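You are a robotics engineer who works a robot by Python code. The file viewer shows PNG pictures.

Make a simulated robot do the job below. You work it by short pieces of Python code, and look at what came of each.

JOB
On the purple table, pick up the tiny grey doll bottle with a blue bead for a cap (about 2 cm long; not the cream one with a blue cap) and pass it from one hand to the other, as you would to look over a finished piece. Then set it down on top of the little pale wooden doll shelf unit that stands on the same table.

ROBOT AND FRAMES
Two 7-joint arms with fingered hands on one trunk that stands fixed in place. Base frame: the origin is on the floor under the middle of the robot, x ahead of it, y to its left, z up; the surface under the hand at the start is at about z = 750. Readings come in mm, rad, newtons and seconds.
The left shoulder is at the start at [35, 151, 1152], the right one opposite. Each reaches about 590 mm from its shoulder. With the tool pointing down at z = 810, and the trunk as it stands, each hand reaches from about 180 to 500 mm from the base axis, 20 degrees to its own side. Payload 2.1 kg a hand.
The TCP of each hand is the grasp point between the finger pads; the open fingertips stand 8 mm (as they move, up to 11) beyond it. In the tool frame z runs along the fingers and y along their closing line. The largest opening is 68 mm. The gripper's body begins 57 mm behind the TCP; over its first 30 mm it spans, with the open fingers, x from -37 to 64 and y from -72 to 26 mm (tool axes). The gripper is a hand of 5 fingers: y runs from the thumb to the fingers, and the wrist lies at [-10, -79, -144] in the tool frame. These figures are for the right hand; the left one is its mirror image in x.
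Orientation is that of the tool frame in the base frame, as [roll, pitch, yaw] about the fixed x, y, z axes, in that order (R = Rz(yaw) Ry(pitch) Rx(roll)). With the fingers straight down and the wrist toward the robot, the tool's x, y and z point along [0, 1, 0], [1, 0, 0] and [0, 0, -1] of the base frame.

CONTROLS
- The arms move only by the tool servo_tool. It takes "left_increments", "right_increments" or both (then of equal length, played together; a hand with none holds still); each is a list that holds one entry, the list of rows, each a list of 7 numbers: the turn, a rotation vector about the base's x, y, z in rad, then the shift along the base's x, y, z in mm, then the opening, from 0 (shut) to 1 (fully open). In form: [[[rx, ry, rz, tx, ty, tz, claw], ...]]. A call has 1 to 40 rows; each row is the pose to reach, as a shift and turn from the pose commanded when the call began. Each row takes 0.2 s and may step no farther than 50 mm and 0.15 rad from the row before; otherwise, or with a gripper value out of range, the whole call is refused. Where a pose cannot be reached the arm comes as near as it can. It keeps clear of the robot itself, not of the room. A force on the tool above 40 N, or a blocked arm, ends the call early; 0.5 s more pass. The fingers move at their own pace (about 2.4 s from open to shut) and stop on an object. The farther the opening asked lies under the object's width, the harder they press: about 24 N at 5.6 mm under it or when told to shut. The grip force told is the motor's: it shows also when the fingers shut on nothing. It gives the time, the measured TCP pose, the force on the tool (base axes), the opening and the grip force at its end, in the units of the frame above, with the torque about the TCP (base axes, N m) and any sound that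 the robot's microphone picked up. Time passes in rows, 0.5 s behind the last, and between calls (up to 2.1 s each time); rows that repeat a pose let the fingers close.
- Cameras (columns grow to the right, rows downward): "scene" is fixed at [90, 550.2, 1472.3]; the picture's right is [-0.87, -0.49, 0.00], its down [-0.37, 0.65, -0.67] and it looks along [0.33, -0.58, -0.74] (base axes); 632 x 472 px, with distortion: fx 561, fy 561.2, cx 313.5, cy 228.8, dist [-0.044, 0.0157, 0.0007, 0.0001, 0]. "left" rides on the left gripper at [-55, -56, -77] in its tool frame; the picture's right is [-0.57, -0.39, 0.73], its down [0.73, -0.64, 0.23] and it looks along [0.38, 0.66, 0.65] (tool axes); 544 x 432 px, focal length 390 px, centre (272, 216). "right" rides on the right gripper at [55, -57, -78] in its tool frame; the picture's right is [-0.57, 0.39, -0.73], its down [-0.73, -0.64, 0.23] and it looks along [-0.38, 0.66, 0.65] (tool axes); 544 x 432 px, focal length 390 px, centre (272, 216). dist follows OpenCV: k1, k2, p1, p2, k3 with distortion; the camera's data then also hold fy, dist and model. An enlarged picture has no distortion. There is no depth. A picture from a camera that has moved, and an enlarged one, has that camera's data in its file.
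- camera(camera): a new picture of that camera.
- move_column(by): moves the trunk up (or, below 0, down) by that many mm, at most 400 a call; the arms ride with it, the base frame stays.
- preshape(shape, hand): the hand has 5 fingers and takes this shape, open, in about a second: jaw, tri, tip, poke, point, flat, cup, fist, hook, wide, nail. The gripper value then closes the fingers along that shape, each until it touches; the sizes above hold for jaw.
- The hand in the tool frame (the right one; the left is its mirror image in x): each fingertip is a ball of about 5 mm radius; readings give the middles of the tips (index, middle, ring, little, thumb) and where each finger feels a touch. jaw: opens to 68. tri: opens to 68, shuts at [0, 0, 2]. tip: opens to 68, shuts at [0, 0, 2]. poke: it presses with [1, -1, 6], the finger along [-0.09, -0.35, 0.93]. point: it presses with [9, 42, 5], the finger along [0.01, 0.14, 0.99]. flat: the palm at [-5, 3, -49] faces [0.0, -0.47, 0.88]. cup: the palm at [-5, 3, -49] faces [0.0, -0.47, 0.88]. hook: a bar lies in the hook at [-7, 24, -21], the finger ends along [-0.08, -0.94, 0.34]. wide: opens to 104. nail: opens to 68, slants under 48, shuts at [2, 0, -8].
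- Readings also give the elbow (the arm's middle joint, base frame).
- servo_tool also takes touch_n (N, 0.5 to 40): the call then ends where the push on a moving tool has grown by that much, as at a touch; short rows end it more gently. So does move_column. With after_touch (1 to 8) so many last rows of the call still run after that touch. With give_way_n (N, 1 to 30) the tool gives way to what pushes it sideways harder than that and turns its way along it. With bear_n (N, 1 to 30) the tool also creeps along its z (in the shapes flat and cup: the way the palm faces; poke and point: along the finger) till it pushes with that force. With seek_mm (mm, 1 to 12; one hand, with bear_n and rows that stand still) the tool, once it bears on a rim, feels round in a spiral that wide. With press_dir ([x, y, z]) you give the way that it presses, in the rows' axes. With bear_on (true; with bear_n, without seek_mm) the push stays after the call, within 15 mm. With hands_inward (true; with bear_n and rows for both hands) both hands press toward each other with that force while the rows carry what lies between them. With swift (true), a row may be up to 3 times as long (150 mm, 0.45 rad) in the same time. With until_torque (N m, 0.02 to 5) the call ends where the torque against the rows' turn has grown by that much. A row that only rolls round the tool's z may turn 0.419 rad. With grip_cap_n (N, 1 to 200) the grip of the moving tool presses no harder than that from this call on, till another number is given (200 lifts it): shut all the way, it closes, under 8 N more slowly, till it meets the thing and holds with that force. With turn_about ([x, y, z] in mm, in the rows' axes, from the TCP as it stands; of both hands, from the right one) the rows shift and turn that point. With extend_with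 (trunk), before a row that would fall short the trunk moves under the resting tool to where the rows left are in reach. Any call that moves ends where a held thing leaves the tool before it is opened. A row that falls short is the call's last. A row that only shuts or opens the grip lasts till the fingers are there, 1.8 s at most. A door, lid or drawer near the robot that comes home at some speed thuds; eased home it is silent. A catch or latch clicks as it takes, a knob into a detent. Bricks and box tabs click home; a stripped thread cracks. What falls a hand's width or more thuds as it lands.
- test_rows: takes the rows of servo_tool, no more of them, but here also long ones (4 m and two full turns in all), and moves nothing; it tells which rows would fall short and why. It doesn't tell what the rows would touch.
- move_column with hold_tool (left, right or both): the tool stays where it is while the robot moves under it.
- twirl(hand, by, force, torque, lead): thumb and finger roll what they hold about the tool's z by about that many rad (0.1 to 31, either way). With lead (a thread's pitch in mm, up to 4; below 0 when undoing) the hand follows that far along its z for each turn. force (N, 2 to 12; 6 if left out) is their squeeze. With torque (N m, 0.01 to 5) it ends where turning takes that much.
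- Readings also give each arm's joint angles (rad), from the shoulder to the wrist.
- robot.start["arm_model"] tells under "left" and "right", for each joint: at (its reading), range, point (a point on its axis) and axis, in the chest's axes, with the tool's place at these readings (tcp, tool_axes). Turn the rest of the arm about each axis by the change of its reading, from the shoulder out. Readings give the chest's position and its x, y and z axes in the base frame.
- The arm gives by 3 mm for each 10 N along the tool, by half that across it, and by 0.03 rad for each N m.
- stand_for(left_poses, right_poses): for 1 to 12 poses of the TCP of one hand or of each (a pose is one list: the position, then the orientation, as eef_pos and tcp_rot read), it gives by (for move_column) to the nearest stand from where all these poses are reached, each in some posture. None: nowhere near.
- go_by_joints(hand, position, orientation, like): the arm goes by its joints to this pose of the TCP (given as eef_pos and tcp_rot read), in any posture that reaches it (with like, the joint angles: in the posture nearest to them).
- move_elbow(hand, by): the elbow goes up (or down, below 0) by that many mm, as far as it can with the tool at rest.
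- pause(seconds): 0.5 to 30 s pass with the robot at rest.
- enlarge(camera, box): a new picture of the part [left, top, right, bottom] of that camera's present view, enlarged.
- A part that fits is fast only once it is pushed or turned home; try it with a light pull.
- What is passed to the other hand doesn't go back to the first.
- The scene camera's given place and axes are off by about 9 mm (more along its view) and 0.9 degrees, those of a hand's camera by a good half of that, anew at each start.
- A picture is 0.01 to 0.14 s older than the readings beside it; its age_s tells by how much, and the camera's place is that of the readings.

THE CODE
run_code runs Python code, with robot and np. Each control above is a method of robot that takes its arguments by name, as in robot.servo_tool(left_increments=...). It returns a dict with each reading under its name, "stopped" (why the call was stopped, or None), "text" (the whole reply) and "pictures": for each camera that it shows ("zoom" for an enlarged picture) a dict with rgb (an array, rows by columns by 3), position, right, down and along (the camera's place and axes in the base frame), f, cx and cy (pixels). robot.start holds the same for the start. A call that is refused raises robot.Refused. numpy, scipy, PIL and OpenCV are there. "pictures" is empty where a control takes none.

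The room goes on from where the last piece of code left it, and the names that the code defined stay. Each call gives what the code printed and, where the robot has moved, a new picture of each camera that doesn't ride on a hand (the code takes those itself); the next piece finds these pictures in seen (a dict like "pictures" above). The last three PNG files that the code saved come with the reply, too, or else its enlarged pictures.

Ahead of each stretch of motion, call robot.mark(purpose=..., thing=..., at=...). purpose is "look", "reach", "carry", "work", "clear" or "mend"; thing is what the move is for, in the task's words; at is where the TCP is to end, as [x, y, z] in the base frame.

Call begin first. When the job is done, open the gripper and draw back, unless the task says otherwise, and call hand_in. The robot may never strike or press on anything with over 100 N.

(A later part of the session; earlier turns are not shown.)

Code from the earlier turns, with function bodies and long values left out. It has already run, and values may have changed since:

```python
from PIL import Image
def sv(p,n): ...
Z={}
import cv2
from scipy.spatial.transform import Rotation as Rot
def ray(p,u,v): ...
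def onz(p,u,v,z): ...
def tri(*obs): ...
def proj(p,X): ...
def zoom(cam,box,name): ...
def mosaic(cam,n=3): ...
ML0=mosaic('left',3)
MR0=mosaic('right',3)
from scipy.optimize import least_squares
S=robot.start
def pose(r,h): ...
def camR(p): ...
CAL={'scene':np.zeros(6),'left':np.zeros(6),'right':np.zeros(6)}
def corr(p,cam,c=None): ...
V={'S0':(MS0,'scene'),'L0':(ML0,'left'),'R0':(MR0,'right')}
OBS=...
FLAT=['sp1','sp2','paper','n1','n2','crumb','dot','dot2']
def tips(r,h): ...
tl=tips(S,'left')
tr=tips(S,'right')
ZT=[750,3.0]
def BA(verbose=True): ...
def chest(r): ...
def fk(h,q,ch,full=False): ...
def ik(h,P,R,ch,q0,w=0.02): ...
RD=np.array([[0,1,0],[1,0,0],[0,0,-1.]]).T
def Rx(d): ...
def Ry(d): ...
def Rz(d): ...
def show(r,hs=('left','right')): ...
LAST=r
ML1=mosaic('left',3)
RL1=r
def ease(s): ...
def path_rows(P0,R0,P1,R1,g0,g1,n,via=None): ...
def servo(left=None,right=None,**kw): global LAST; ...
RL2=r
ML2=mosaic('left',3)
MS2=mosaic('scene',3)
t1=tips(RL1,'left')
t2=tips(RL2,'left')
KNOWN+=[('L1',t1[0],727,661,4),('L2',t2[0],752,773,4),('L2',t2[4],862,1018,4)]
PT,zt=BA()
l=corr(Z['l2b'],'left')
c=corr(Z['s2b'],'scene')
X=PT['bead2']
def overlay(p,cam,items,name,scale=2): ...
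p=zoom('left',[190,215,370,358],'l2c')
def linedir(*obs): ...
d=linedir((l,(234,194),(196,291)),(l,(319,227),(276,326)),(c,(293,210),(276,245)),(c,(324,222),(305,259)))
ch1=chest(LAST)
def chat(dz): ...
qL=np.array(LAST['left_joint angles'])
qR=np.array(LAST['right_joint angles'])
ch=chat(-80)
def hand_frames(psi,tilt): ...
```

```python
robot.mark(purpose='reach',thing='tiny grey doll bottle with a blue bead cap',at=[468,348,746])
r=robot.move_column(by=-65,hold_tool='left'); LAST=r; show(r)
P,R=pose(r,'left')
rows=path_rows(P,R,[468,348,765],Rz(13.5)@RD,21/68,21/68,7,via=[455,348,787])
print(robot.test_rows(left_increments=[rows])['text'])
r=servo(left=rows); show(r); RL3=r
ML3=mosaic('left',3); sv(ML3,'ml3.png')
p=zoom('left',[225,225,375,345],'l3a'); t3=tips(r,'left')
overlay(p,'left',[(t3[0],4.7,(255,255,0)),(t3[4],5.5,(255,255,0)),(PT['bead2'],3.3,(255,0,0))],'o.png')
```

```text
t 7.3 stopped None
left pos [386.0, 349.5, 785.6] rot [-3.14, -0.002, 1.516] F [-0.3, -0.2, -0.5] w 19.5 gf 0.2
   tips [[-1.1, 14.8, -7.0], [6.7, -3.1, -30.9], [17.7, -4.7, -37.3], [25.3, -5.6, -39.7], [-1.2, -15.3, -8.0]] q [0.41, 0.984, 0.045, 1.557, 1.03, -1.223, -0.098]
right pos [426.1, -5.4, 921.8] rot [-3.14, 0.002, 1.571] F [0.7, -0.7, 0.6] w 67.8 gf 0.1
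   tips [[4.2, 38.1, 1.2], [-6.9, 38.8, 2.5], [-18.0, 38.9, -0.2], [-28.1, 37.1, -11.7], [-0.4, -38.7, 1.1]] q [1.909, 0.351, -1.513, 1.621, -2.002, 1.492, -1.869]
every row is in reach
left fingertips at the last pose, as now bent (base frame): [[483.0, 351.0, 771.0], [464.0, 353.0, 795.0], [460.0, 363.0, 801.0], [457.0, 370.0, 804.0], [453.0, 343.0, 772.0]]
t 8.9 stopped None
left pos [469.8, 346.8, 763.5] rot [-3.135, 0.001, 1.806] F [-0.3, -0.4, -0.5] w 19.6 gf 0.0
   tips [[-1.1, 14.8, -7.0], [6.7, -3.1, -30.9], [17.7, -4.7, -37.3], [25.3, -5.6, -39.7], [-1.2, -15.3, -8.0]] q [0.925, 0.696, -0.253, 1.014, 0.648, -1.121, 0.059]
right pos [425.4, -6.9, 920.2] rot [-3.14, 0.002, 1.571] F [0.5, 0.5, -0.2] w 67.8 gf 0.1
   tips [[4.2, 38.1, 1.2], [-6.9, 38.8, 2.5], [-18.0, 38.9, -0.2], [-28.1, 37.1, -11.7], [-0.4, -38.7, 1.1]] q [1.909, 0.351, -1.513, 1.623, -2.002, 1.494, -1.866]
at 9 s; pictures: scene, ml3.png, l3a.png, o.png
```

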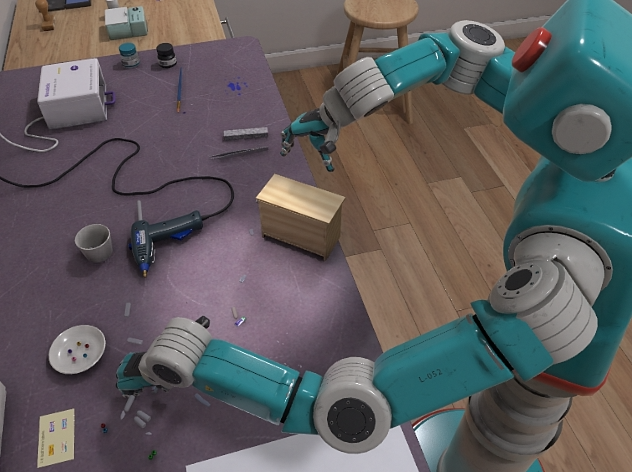

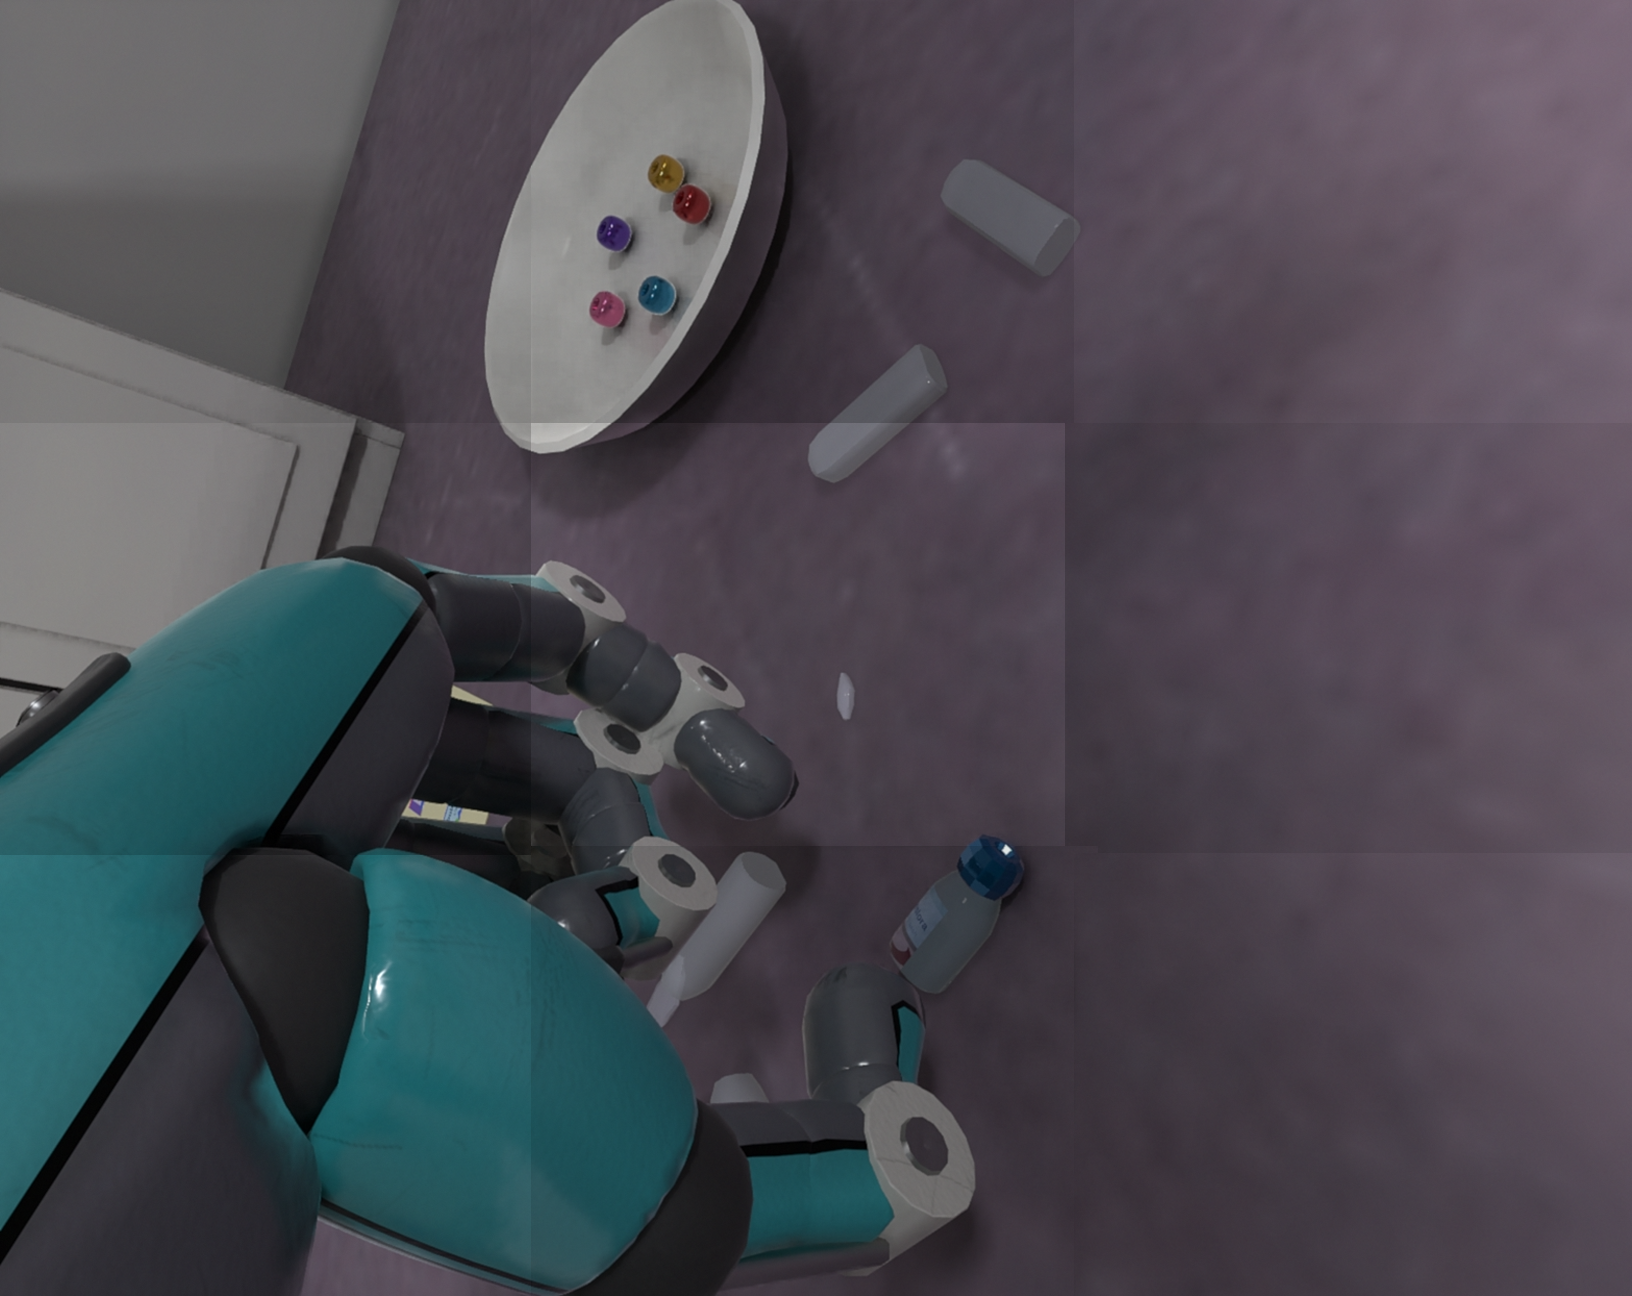

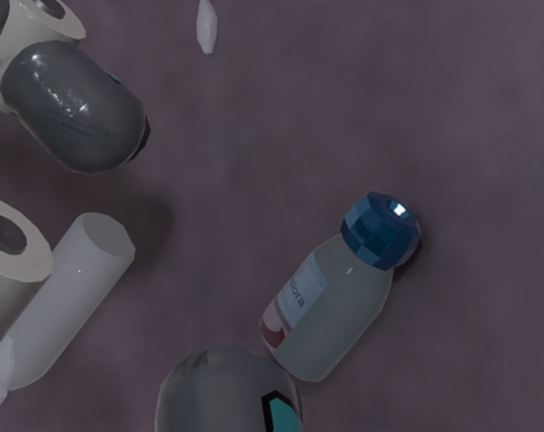

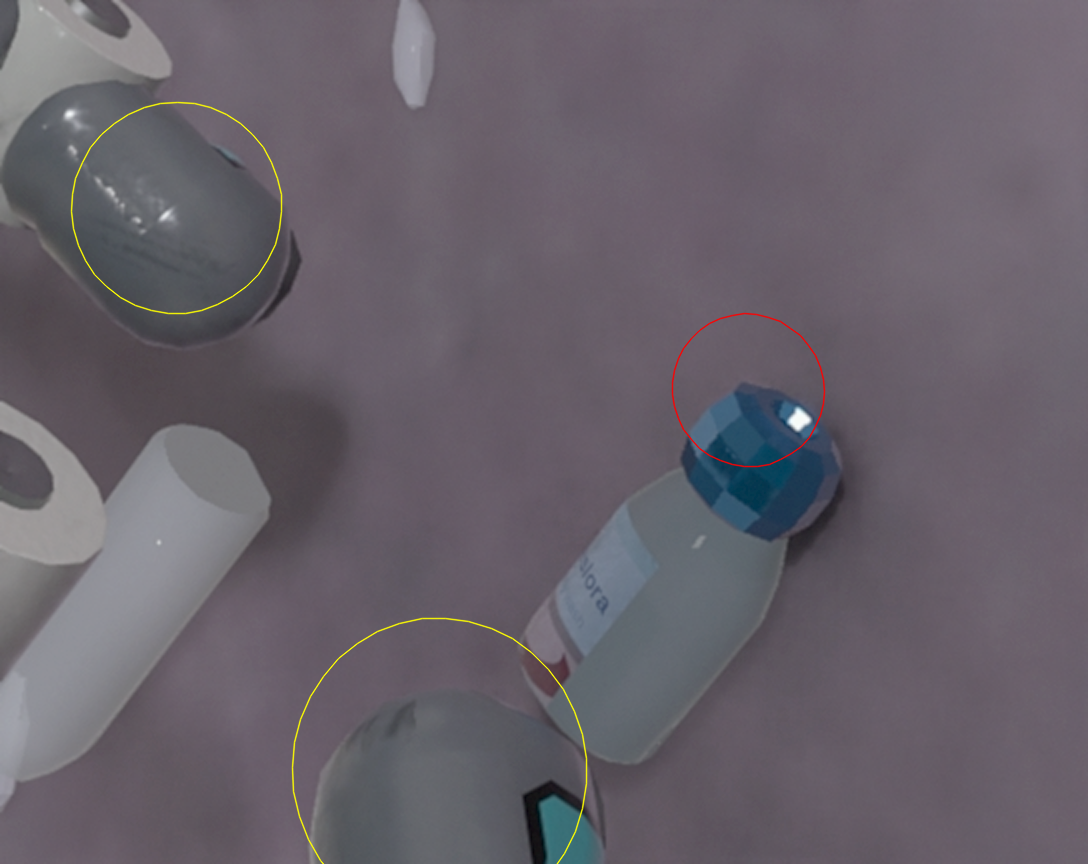

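```python
for m,r in ((ML0,S),(ML1,RL1),(ML2,RL2),(Z['l2c'],RL2),(ML3,RL3),(Z['l3a'],RL3)):
    P,R=pose(r,'left'); print(R.T@(m['position']-P),Rot.from_matrix(R.T@camR(m)).as_rotvec(), m['position'])
P,R=pose(S,'right'); print(R.T@(MR0['position']-P),Rot.from_matrix(R.T@camR(MR0)).as_rotvec())
rr=robot.camera(camera='left'); print(rr['text']); print(rr['pictures']['left']['position'])
```

```text
[-55.48  -56.704 -78.498] [-0.858 -0.693 -2.209] [ 210.1  174.9 1045.5]
[-55.627 -56.368 -77.538] [-0.855 -0.689 -2.207] [214.9 174.7 949.9]
[-56.413 -55.419 -79.112] [-0.857 -0.686 -2.204] [327.3 296.4 863.9]
[-56.413 -55.419 -79.112] [-0.857 -0.686 -2.204] [327.3 296.4 863.9]
[-53.963 -56.716 -77.274] [-0.854 -0.691 -2.208] [427.7 281.3 841.2]
[-53.963 -56.716 -77.274] [-0.854 -0.691 -2.208] [427.7 281.3 841.2]
[ 53.638 -57.423 -79.516] [-0.853  0.692  2.205]
taken
[427.7 281.3 841.2]
at 9 s; pictures: none, as the robot has not moved
```

```python
NOM={'left':(np.array([-55.2,-56.3,-77.8]),Rot.from_rotvec([-0.856,-0.690,-2.207]).as_matrix()),
     'right':(np.array([54.6,-57.0,-78.4]),Rot.from_rotvec([-0.855,0.691,2.206]).as_matrix())}
def toolcam(h,c=None):
    c=CAL[h] if c is None else c; t,R=NOM[h]
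    return t+R@c[:3],R@Rot.from_rotvec(c[3:6]).as_matrix()
def intool(p,h,c=None):
    t,R=toolcam(h,c); q=dict(p); q['position']=t; q['right'],q['down'],q['along']=R.T; return q
def atpose(p,h,P,Rt,c=None):
    t,R=toolcam(h,c); q=dict(p); q['position']=P+Rt@t; q['right'],q['down'],q['along']=(Rt@R).T; return q
def bestpose(p,r,h):
    P,R=pose(r,h); R2=camR(p)@NOM[h][1].T
    Rm=Rot.from_matrix([R,R2]).mean().as_matrix(); return (P+p['position']-Rm@NOM[h][0])/2,Rm
V['L3']=(ML3,'left')
VR={'L0':S,'R0':S,'L1':RL1,'L2':RL2,'L3':RL3}
for n,uv in dict(dy=(666,173),dr=(692,204),dp=(614.5,233.5),db=(657,295),cr2=(846,696),bead2=(991,867)).items(): OBS[n].append(('L3',*uv))
ft=lambda r,h,i: np.array(r[h+'_fingertips'][i],float)
TK=[('L0',ft(S,'left',0),752,637),('L0',ft(S,'left',1),711,703),('L0',ft(S,'left',2),650,755),('R0',ft(S,'right',0),866,623),('R0',ft(S,'right',1),918,700),('R0',ft(S,'right',2),991,762),
    ('L1',ft(RL1,'left',0),727,661),('L2',ft(RL2,'left',0),751,774),('L2',ft(RL2,'left',4),863,1022)]
SK=[('S0',tl[4],1070,942),('S0',tr[4],998,230)]
VP={}
def BA2(verbose=True):
    names=list(OBS); cams=['scene','left','right']; hv=[v for v in V if V[v][1]!='scene']
    bp={v:bestpose(V[v][0],VR[v],V[v][1]) for v in hv}
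    X0=np.array([tri(*[(corr(*V[v]),a,b) for v,a,b in OBS[n]])[0] for n in names]); k0=19+6*len(hv)
    def build(x):
        c={k:x[6*i:6*i+6] for i,k in enumerate(cams)}; C={}
        for v in V:
            if v in hv:
                d=x[19+6*hv.index(v):][:6]; VP[v]=(bp[v][0]+d[:3],Rot.from_rotvec(d[3:]).as_matrix()@bp[v][1])
                C[v]=atpose(V[v][0],V[v][1],*VP[v],c[V[v][1]])
            else: C[v]=corr(V[v][0],'scene',c['scene'])
        return c,C
    def res(x):
        c,C=build(x); zt=x[18]; X=x[k0:].reshape(-1,3); r=[]
        for n,P in zip(names,X):
            for v,a,b in OBS[n]: r+=list((proj(C[v],P)-[a,b])/1.0)
            if n in FLAT: r.append((P[2]-zt-0.2)/0.4)
        for v,P,a,b in TK: r+=list((proj(intool(V[v][0],V[v][1],c[V[v][1]]),P)-[a,b])/(V[v][0]['f']/1170*6))
        for v,P,a,b in SK: r+=list((proj(C[v],P)-[a,b])/5)
        for k in cams:
            s=1 if k=='scene' else .55
            r+=list(c[k][:3]/(np.array([5,5,16])*s))+list(c[k][3:]/(0.01*s))
        r+=list((x[19:k0].reshape(-1,6)/np.array([.6,.6,.6,.0015,.0015,.0015])).ravel())
        r.append((zt-ZT[0])/ZT[1])
        return np.array(r)
    s=least_squares(res,np.r_[CAL['scene'],CAL['left'],CAL['right'],750,np.zeros(6*len(hv)),X0.ravel()],x_scale='jac',loss='soft_l1',f_scale=1.5)
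    c,C=build(s.x); CAL.update(c); PT=dict(zip(names,s.x[k0:].reshape(-1,3)))
    if verbose:
        print(CAL,'zt',s.x[18],'rms',np.sqrt(np.mean(s.fun**2))); print(s.x[19:k0].reshape(-1,6))
        for v,P,a,b in TK: print(v,proj(intool(*V[v]),P)-[a,b])
    return PT,s.x[18]
PT,zt=BA2()
print(PT['bead2'],PT['shA'],PT['shB'])
l2=atpose(Z['l2b'],'left',*VP['L2']); l3=atpose(Z['l3a'],'left',*VP['L3']); c=corr(Z['s2b'],'scene')
bead,e=tri((l2,295.5,142.5),(c,317,194),(l3,381,230.5)); print('bead',bead,e)
d=linedir((l2,(234,194),(196,291)),(l2,(319,227),(276,326)),(c,(293,210),(276,245)),(c,(324,222),(305,259)),(l3,(313,251),(261,319)),(l3,(382,310),(325,376))); d*=np.sign(d[1]); print(d,np.degrees(np.arctan(-d[0]/d[1])))
P,R=VP['L3']; print('tcp',P,'bead in tool',R.T@(bead-P),'axis',R.T@d)
def bottle_rings(bead,d,L=14.8,rb=3.85):
    a=np.cross(d,[0.13,0.21,0.97]);a/=np.linalg.norm(a);b=np.cross(d,a);t=np.linspace(0,2*np.pi,40)[:,None]
    return [bead+d*s+r_*(np.cos(t)*a+np.sin(t)*b) for s,r_ in ((0,3.35),(L-9,rb),(L,rb))]
def draw(q,curves,balls,name,scale=2):
    im=cv2.resize(np.asarray(q['rgb']).astype('uint8'),None,fx=scale,fy=scale,interpolation=cv2.INTER_CUBIC); im=(255*(im/255.)**0.7).astype('uint8')
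    cs_=[(c_,(255,60,60)) for c_ in curves]
    for X,rad in balls:
        X=np.array(X,float); d=X-q['position']; d/=np.linalg.norm(d); a=np.cross(d,[0.1,0.2,1]); a/=np.linalg.norm(a); b=np.cross(d,a);t=np.linspace(0,2*np.pi,40)[:,None]
        cs_.append((X+rad*(np.cos(t)*a+np.sin(t)*b),(255,255,0)))
    for c_,col in cs_:
        pts=np.array([(proj(q,X)+.5)*scale-.5 for X in c_]); cv2.polylines(im,[np.round(pts).astype(np.int32)],False,col,1,cv2.LINE_AA)
    Image.fromarray(im).save(name)
draw(l3,bottle_rings(bead,d),[(P+R@ft(RL3,'left',0),4.7),(P+R@ft(RL3,'left',4),5.5)],'o.png')
draw(l2,bottle_rings(bead,d),[],'o2.png')
```

```text
{'scene': array([-5.847, -4.343, 11.601,  0.008, -0.005, -0.005]), 'left': array([ -0.325,  -4.809, -11.752,  -0.009,   0.005,  -0.001]), 'right': array([ 1.62 , -2.735, 12.182,  0.002,  0.004,  0.007])} zt 749.4667247266614 rms 0.382195125168495
[[-0.079 -0.031  0.018 -0.     0.     0.   ]
 [ 0.077 -0.158  0.139  0.    -0.    -0.   ]
 [-0.027  0.263 -0.123  0.     0.     0.   ]
 [-0.007  0.048 -0.402 -0.     0.001 -0.   ]
 [-0.081 -0.249  0.511  0.    -0.001  0.   ]]
L0 [ 3.214 -3.004]
L0 [-1.519 -1.726]
L0 [ 1.376 -4.127]
R0 [ 0.833 -0.243]
R0 [-1.401 -2.683]
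R0 [-1.105  1.335]
L1 [-6.89   3.421]
L2 [1.089 4.848]
L2 [ 0.054 -3.484]
[468.861 336.32  752.943] [496.715  37.673 840.97 ] [500.757 -25.053 841.777]
bead [468.847 336.474 752.776] [0.029 0.112 0.103]
[-0.24   0.968 -0.071] 13.903294943625657
tcp [469.394 347.062 763.725] bead in tool [-10.146  -2.936  10.986] axis [ 0.998 -0.007  0.069]
at 9 s; pictures: o.png, o2.png
```

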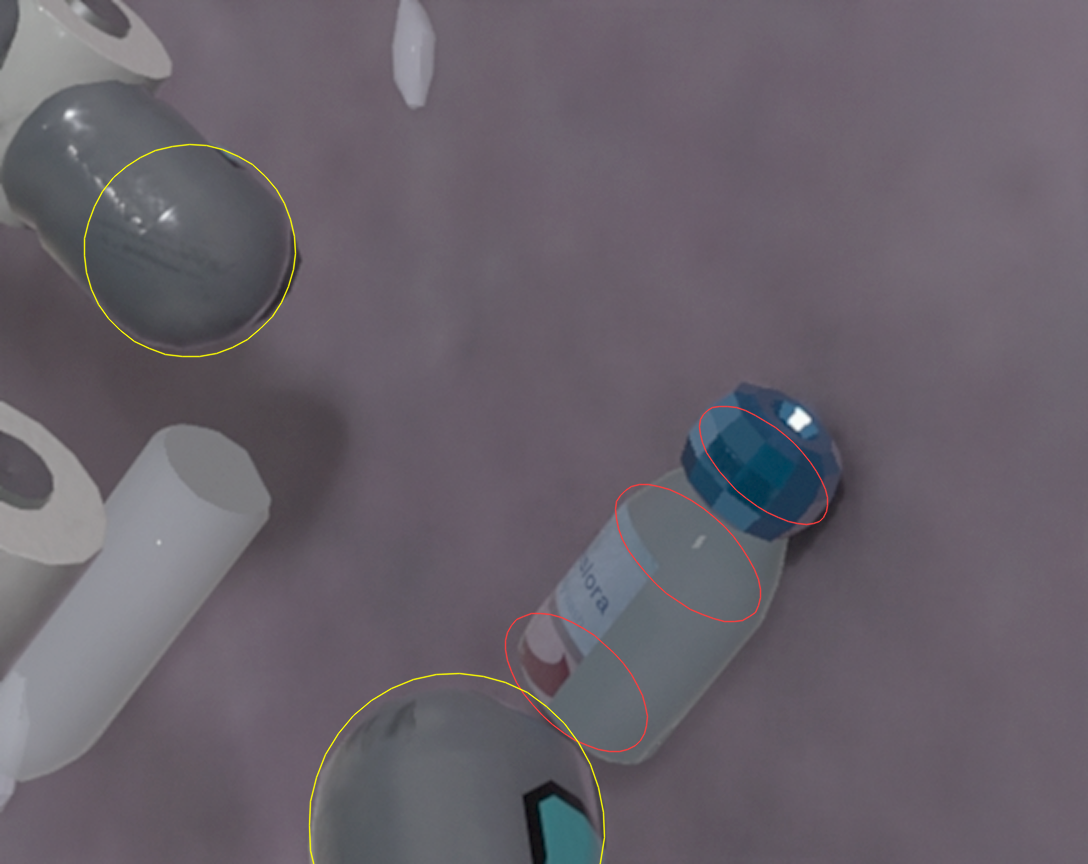

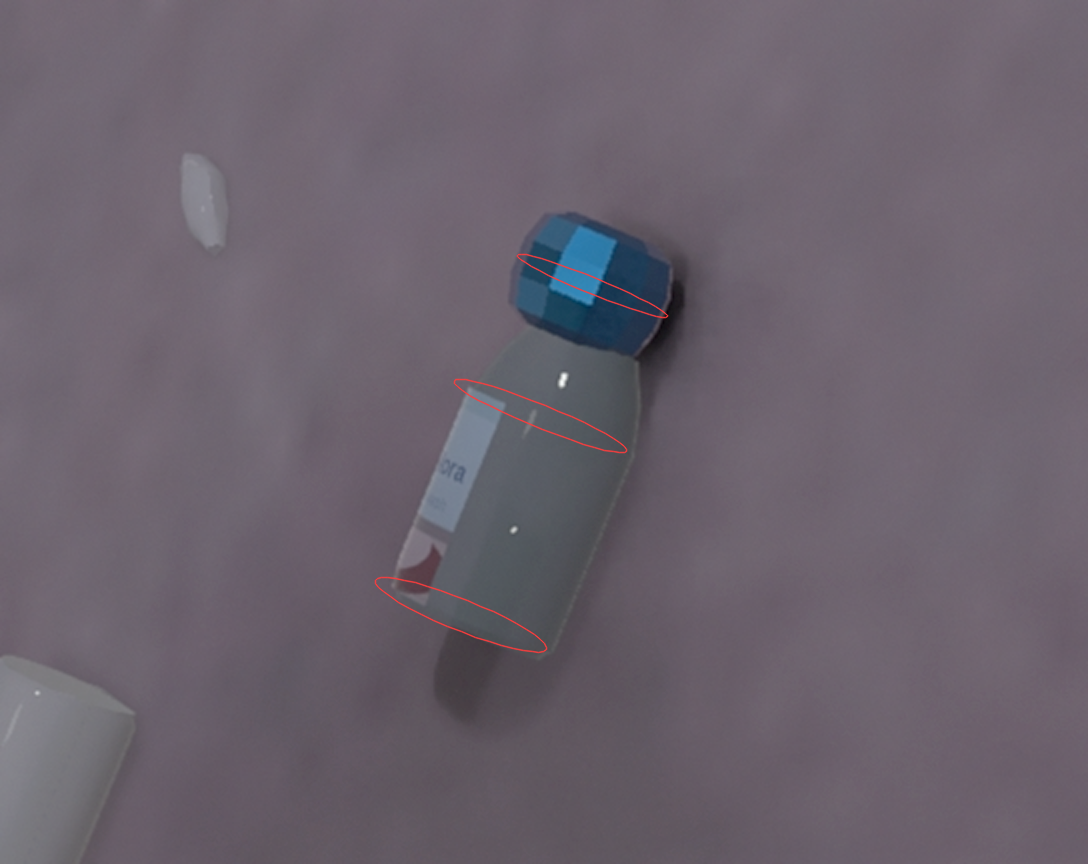

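```python
g=21/68
dl=R@np.array([1.7,-2.85,0]); dl[2]=0
rows=[[0,0,0,dl[0]*a,dl[1]*a,-b,g] for a,b in ((.5,3),(1,8),(1,12),(1,14))]
r=servo(left=rows); show(r,['left'])
r=servo(left=[[0,0,0,0,0,0,g]]*4,bear_n=3); show(r,['left']); print(r['text'][:900])
p=zoom('left',[215,225,365,345],'l4a'); RL4=r
P4,R4=bestpose(p,r,'left'); l4=atpose(p,'left',P4,R4)
print(P4,R4.T@(bead-P4))
draw(l4,bottle_rings(bead,d),[(P4+R4@ft(r,'left',0),4.7),(P4+R4@ft(r,'left',4),5.5)],'o.png')
```

```text
t 10.0 stopped None
left pos [465.4, 349.1, 750.4] rot [-3.135, 0.001, 1.806] F [0.2, -0.8, 0.5] w 19.6 gf 0.0
   tips [[-1.1, 14.8, -7.0], [6.7, -3.1, -30.9], [17.7, -4.7, -37.3], [25.3, -5.6, -39.7], [-1.2, -15.3, -8.0]] q [0.89, 0.693, -0.248, 0.995, 0.651, -1.075, 0.047]
t 11.3 stopped None
left pos [465.6, 350.9, 747.0] rot [-3.138, 0.0, 1.805] F [-0.4, 0.9, 3.4] w 20.7 gf 0.0
   tips [[-0.3, 15.2, -7.5], [6.7, -3.1, -30.9], [17.7, -4.7, -37.3], [25.3, -5.6, -39.7], [-1.2, -15.3, -8.0]] q [0.885, 0.689, -0.246, 0.988, 0.653, -1.063, 0.044]
    left_touch [[-4.8, 13.5, -2.9], None, None, None, None]
time_s: 11.3
left_eef_pos: [465.6, 350.9, 747.0]
left_tcp_rot: [-3.138, 0.0, 1.805]
left_wrist_force: [-0.4, 0.9, 3.4]
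left_mean force: [0.14, 0.2, 1.15]
left_torque: [0.01, -0.02, -0.04]
left_grip_width: 20.7
left_grip_force: 0.0
left_shape: nail
left_fingertips: [[-0.3, 15.2, -7.5], [6.7, -3.1, -30.9], [17.7, -4.7, -37.3], [25.3, -5.6, -39.7], [-1.2, -15.3, -8.0]]
left_touch: [[-4.8, 13.5, -2.9], -, -, -, -]
left_joint angles: [0.885, 0.689, -0.246, 0.988, 0.653, -1.063, 0.044]
left_elbow: [186.0, 282.8, 887.2]
right_eef_pos: [425.3, -6.5, 921.0]
right_tcp_rot: [-3.14, 0.002, 1.571]
right_wrist_force: [-0.3, -0.6, 0.1]
right_mean force: [-0.12, -0.16, 0.1]
right_torque: [0.01, 0.0, 0.0]
right_grip_width: 67.8
right_grip_force: 0.0
right_shape: jaw
right_fingertips: [[4.2, 38.1, 1.2], [-6.9, 38.8, 2.5], [-18.0, 38.9, -0.2], [-28.1, 37.1, -11.7], [-0.4, -38.7, 1.1]]
right_joint angles: [
[465.434 350.771 746.608] [-14.711  -0.014  -6.139]
at 11 s; pictures: scene, l4a.png, o.png
```

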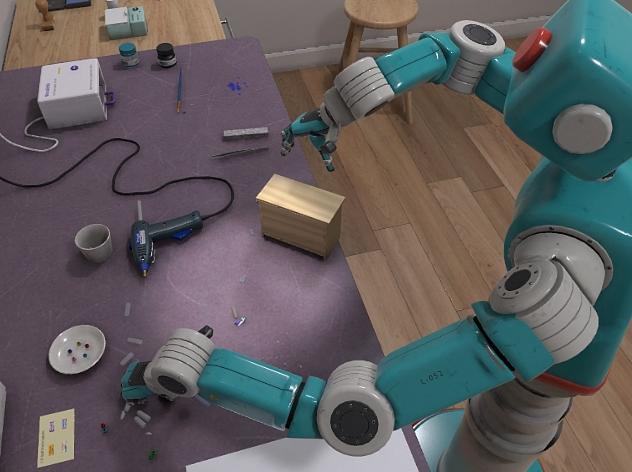

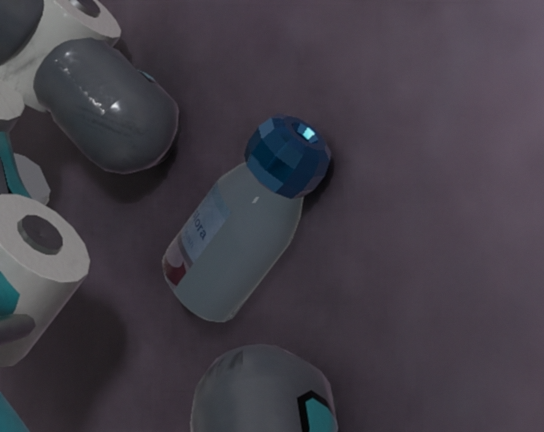

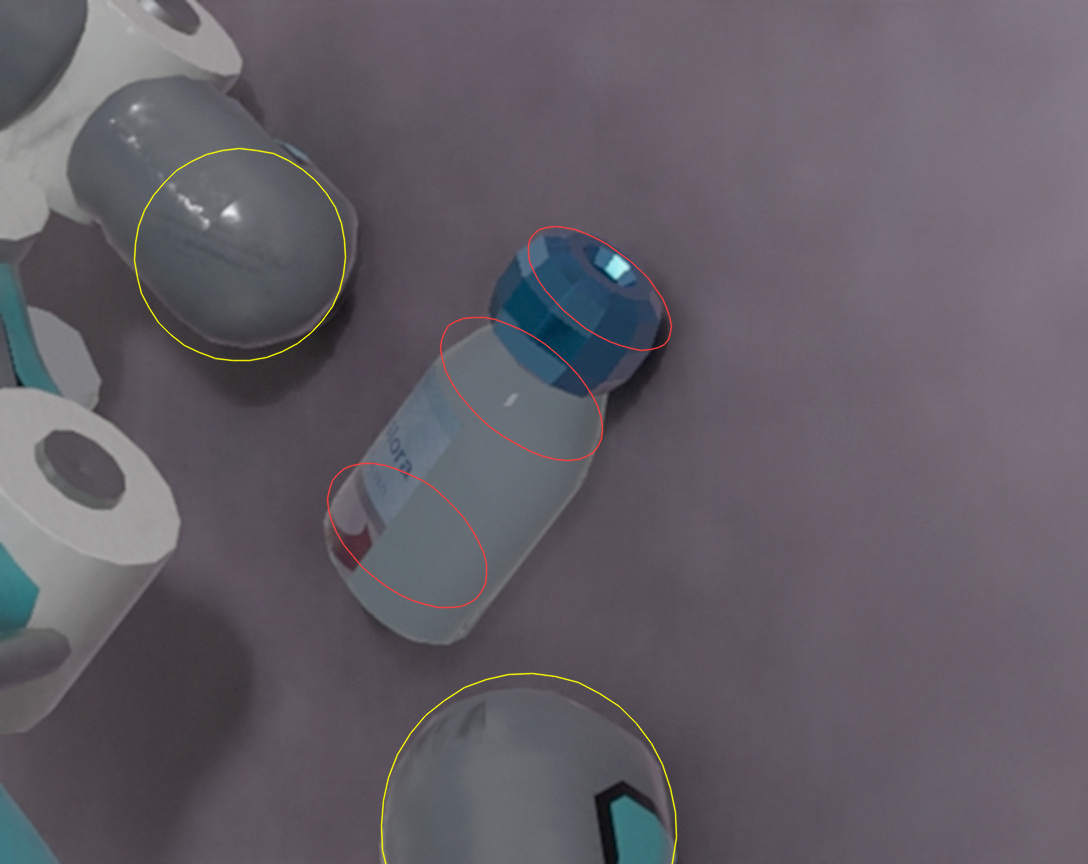

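```python
print(onz(intool(Z['l4a'],'left'),288,156.5,-6.2))
r=servo(left=[[0,0,0,0,0,0,0]]*3,grip_cap_n=5,bear_n=3); show(r,['left'])
p=zoom('left',[215,225,365,345],'l5a'); RL5=r
draw(intool(p,'left'),[],[(ft(r,'left',0),4.7),(ft(r,'left',4),5.5)],'o.png')
```

```text
[-13.2    -0.071  -6.2  ]
t 13.4 stopped None
left pos [465.8, 347.9, 746.4] rot [-3.136, 0.0, 1.807] F [-0.4, 0.0, 3.7] w 4.7 gf 5.1
   tips [[-3.9, 3.3, -8.3], [6.2, -1.7, -35.9], [16.5, -4.7, -41.3], [24.2, -5.3, -44.4], [-1.1, -10.3, -8.8]] q [0.888, 0.686, -0.248, 0.981, 0.651, -1.061, 0.042]
    left_touch [[-3.6, 1.1, -6.0], None, None, None, [-0.2, -6.3, -7.1]]
at 13 s; pictures: scene, l5a.png, o.png
```

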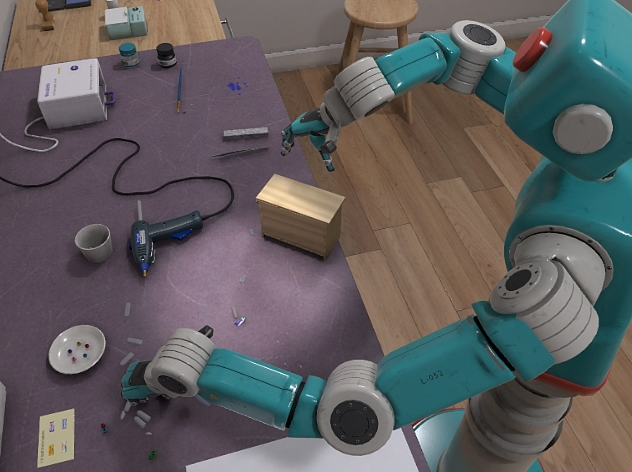

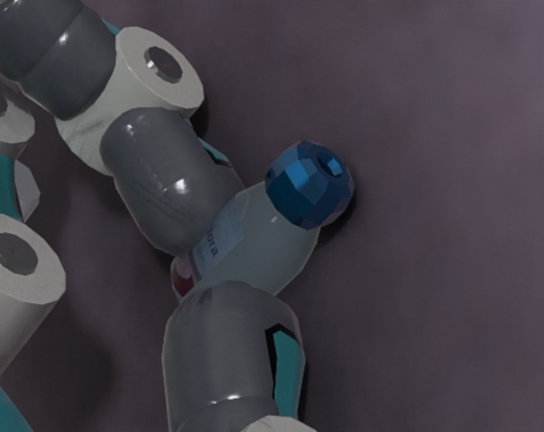

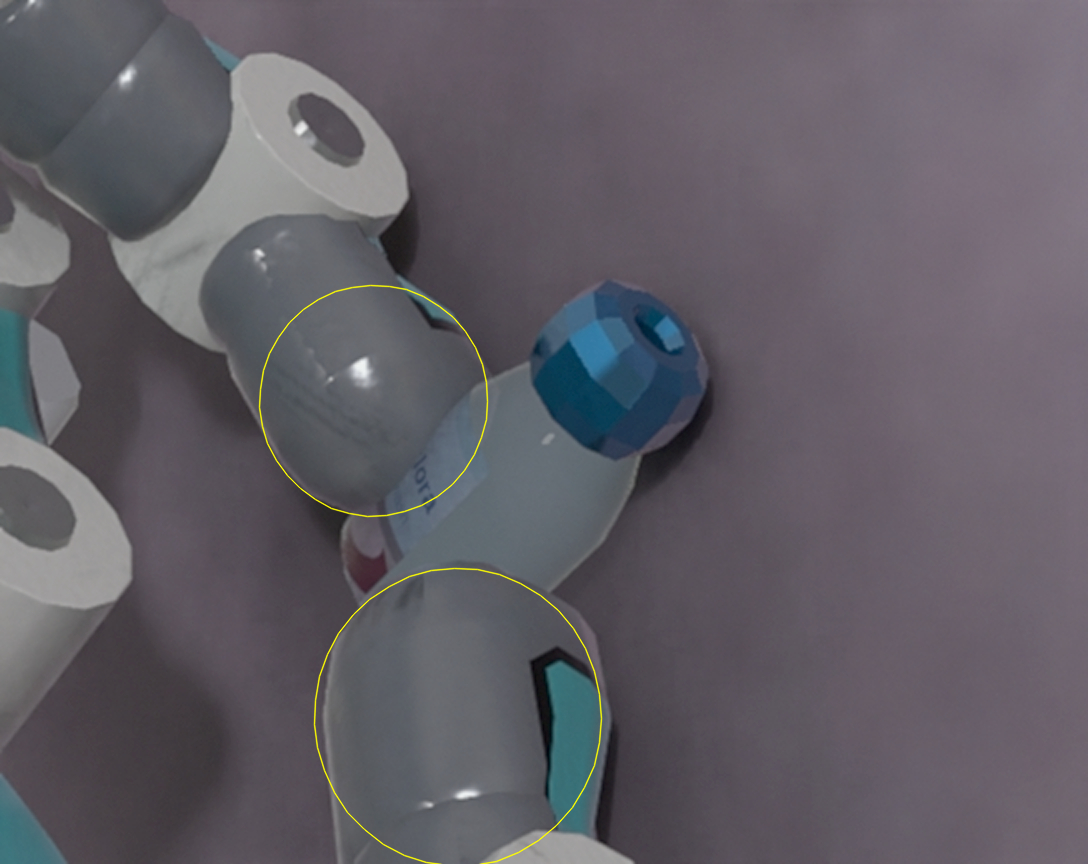

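```python
robot.mark(purpose='carry',thing='tiny grey doll bottle with a blue bead cap',at=[385,110,890])
r=servo(left=[[0,0,0,0,0,z,0] for z in (3,9,17,25)]); show(r,['left'])
p=zoom('left',[215,225,365,345],'l6a'); RL6=r
draw(intool(p,'left'),[],[(ft(r,'left',0),4.7),(ft(r,'left',4),5.5)],'o.png')
```

```text
t 14.6 stopped None
left pos [464.8, 349.1, 770.5] rot [-3.132, 0.001, 1.806] F [-0.2, -0.3, 0.5] w 3.2 gf 5.0
   tips [[-4.9, 2.6, -7.8], [5.7, -2.8, -37.5], [16.0, -4.8, -42.3], [24.4, -4.0, -46.1], [-1.0, -10.3, -7.6]] q [0.906, 0.719, -0.241, 1.068, 0.654, -1.155, 0.075]
    left_touch [[-3.5, 0.2, -5.7], None, None, None, [-2.8, -6.9, -5.3]]
at 15 s; pictures: scene, l6a.png, o.png
```

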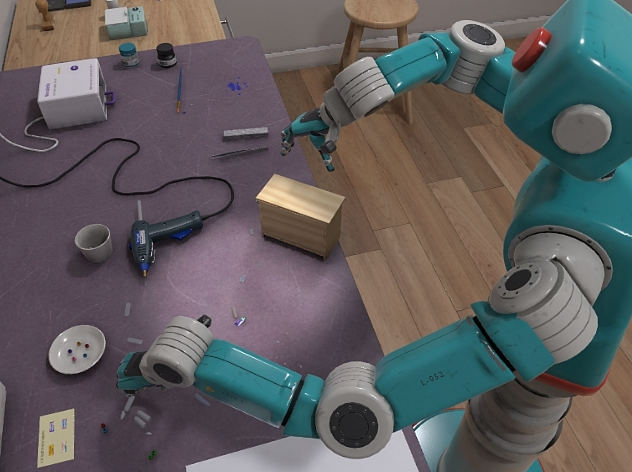

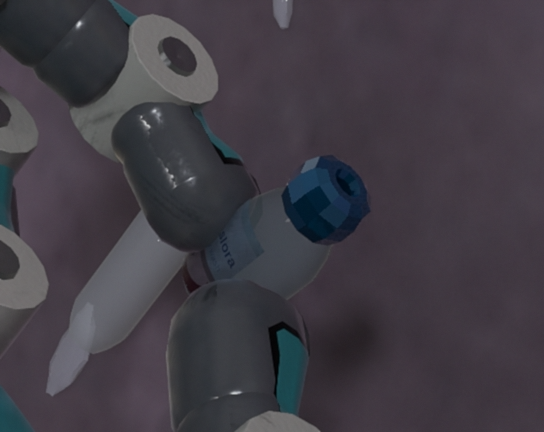

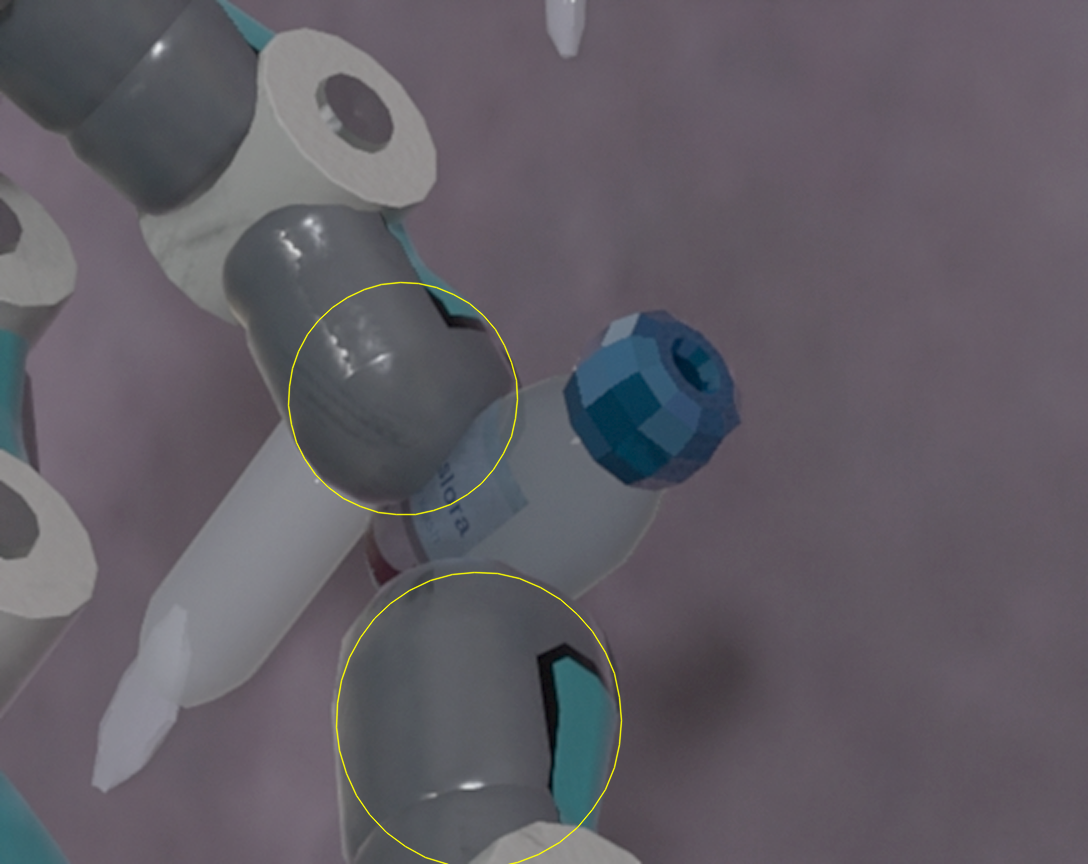

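```python
r=robot.preshape(shape='tip',hand='right'); LAST=r; show(r)
p=zoom('left',[215,225,365,345],'l7a'); RL7=r
MR7=mosaic('right',3); sv(MR7,'mr7.png')
draw(intool(p,'left'),[],[(ft(r,'left',0),4.7),(ft(r,'left',4),5.5)],'o.png')
```

```text
t 15.5 stopped None
left pos [464.9, 349.1, 770.3] rot [-3.132, 0.001, 1.804] F [0.4, -0.2, 0.1] w 3.2 gf 5.3
   tips [[-4.9, 2.6, -7.8], [5.7, -2.8, -37.5], [16.0, -4.8, -42.3], [24.4, -4.0, -46.1], [-1.0, -10.3, -7.6]] q [0.906, 0.717, -0.241, 1.066, 0.654, -1.155, 0.075]
    left_touch [[-3.9, 0.6, -6.5], None, None, None, [-2.6, -7.1, -4.8]]
right pos [425.5, -6.5, 921.1] rot [-3.14, 0.002, 1.571] F [0.8, -0.1, 0.7] w 65.6 gf 0.1
   tips [[-1.1, 38.5, 2.5], [-6.2, -2.0, -30.6], [-17.9, -5.5, -33.2], [-23.8, -6.3, -37.1], [-0.4, -38.7, 1.1]] q [1.911, 0.353, -1.513, 1.625, -2.002, 1.494, -1.866]
at 16 s; pictures: scene, l7a.png, mr7.png, o.png
```

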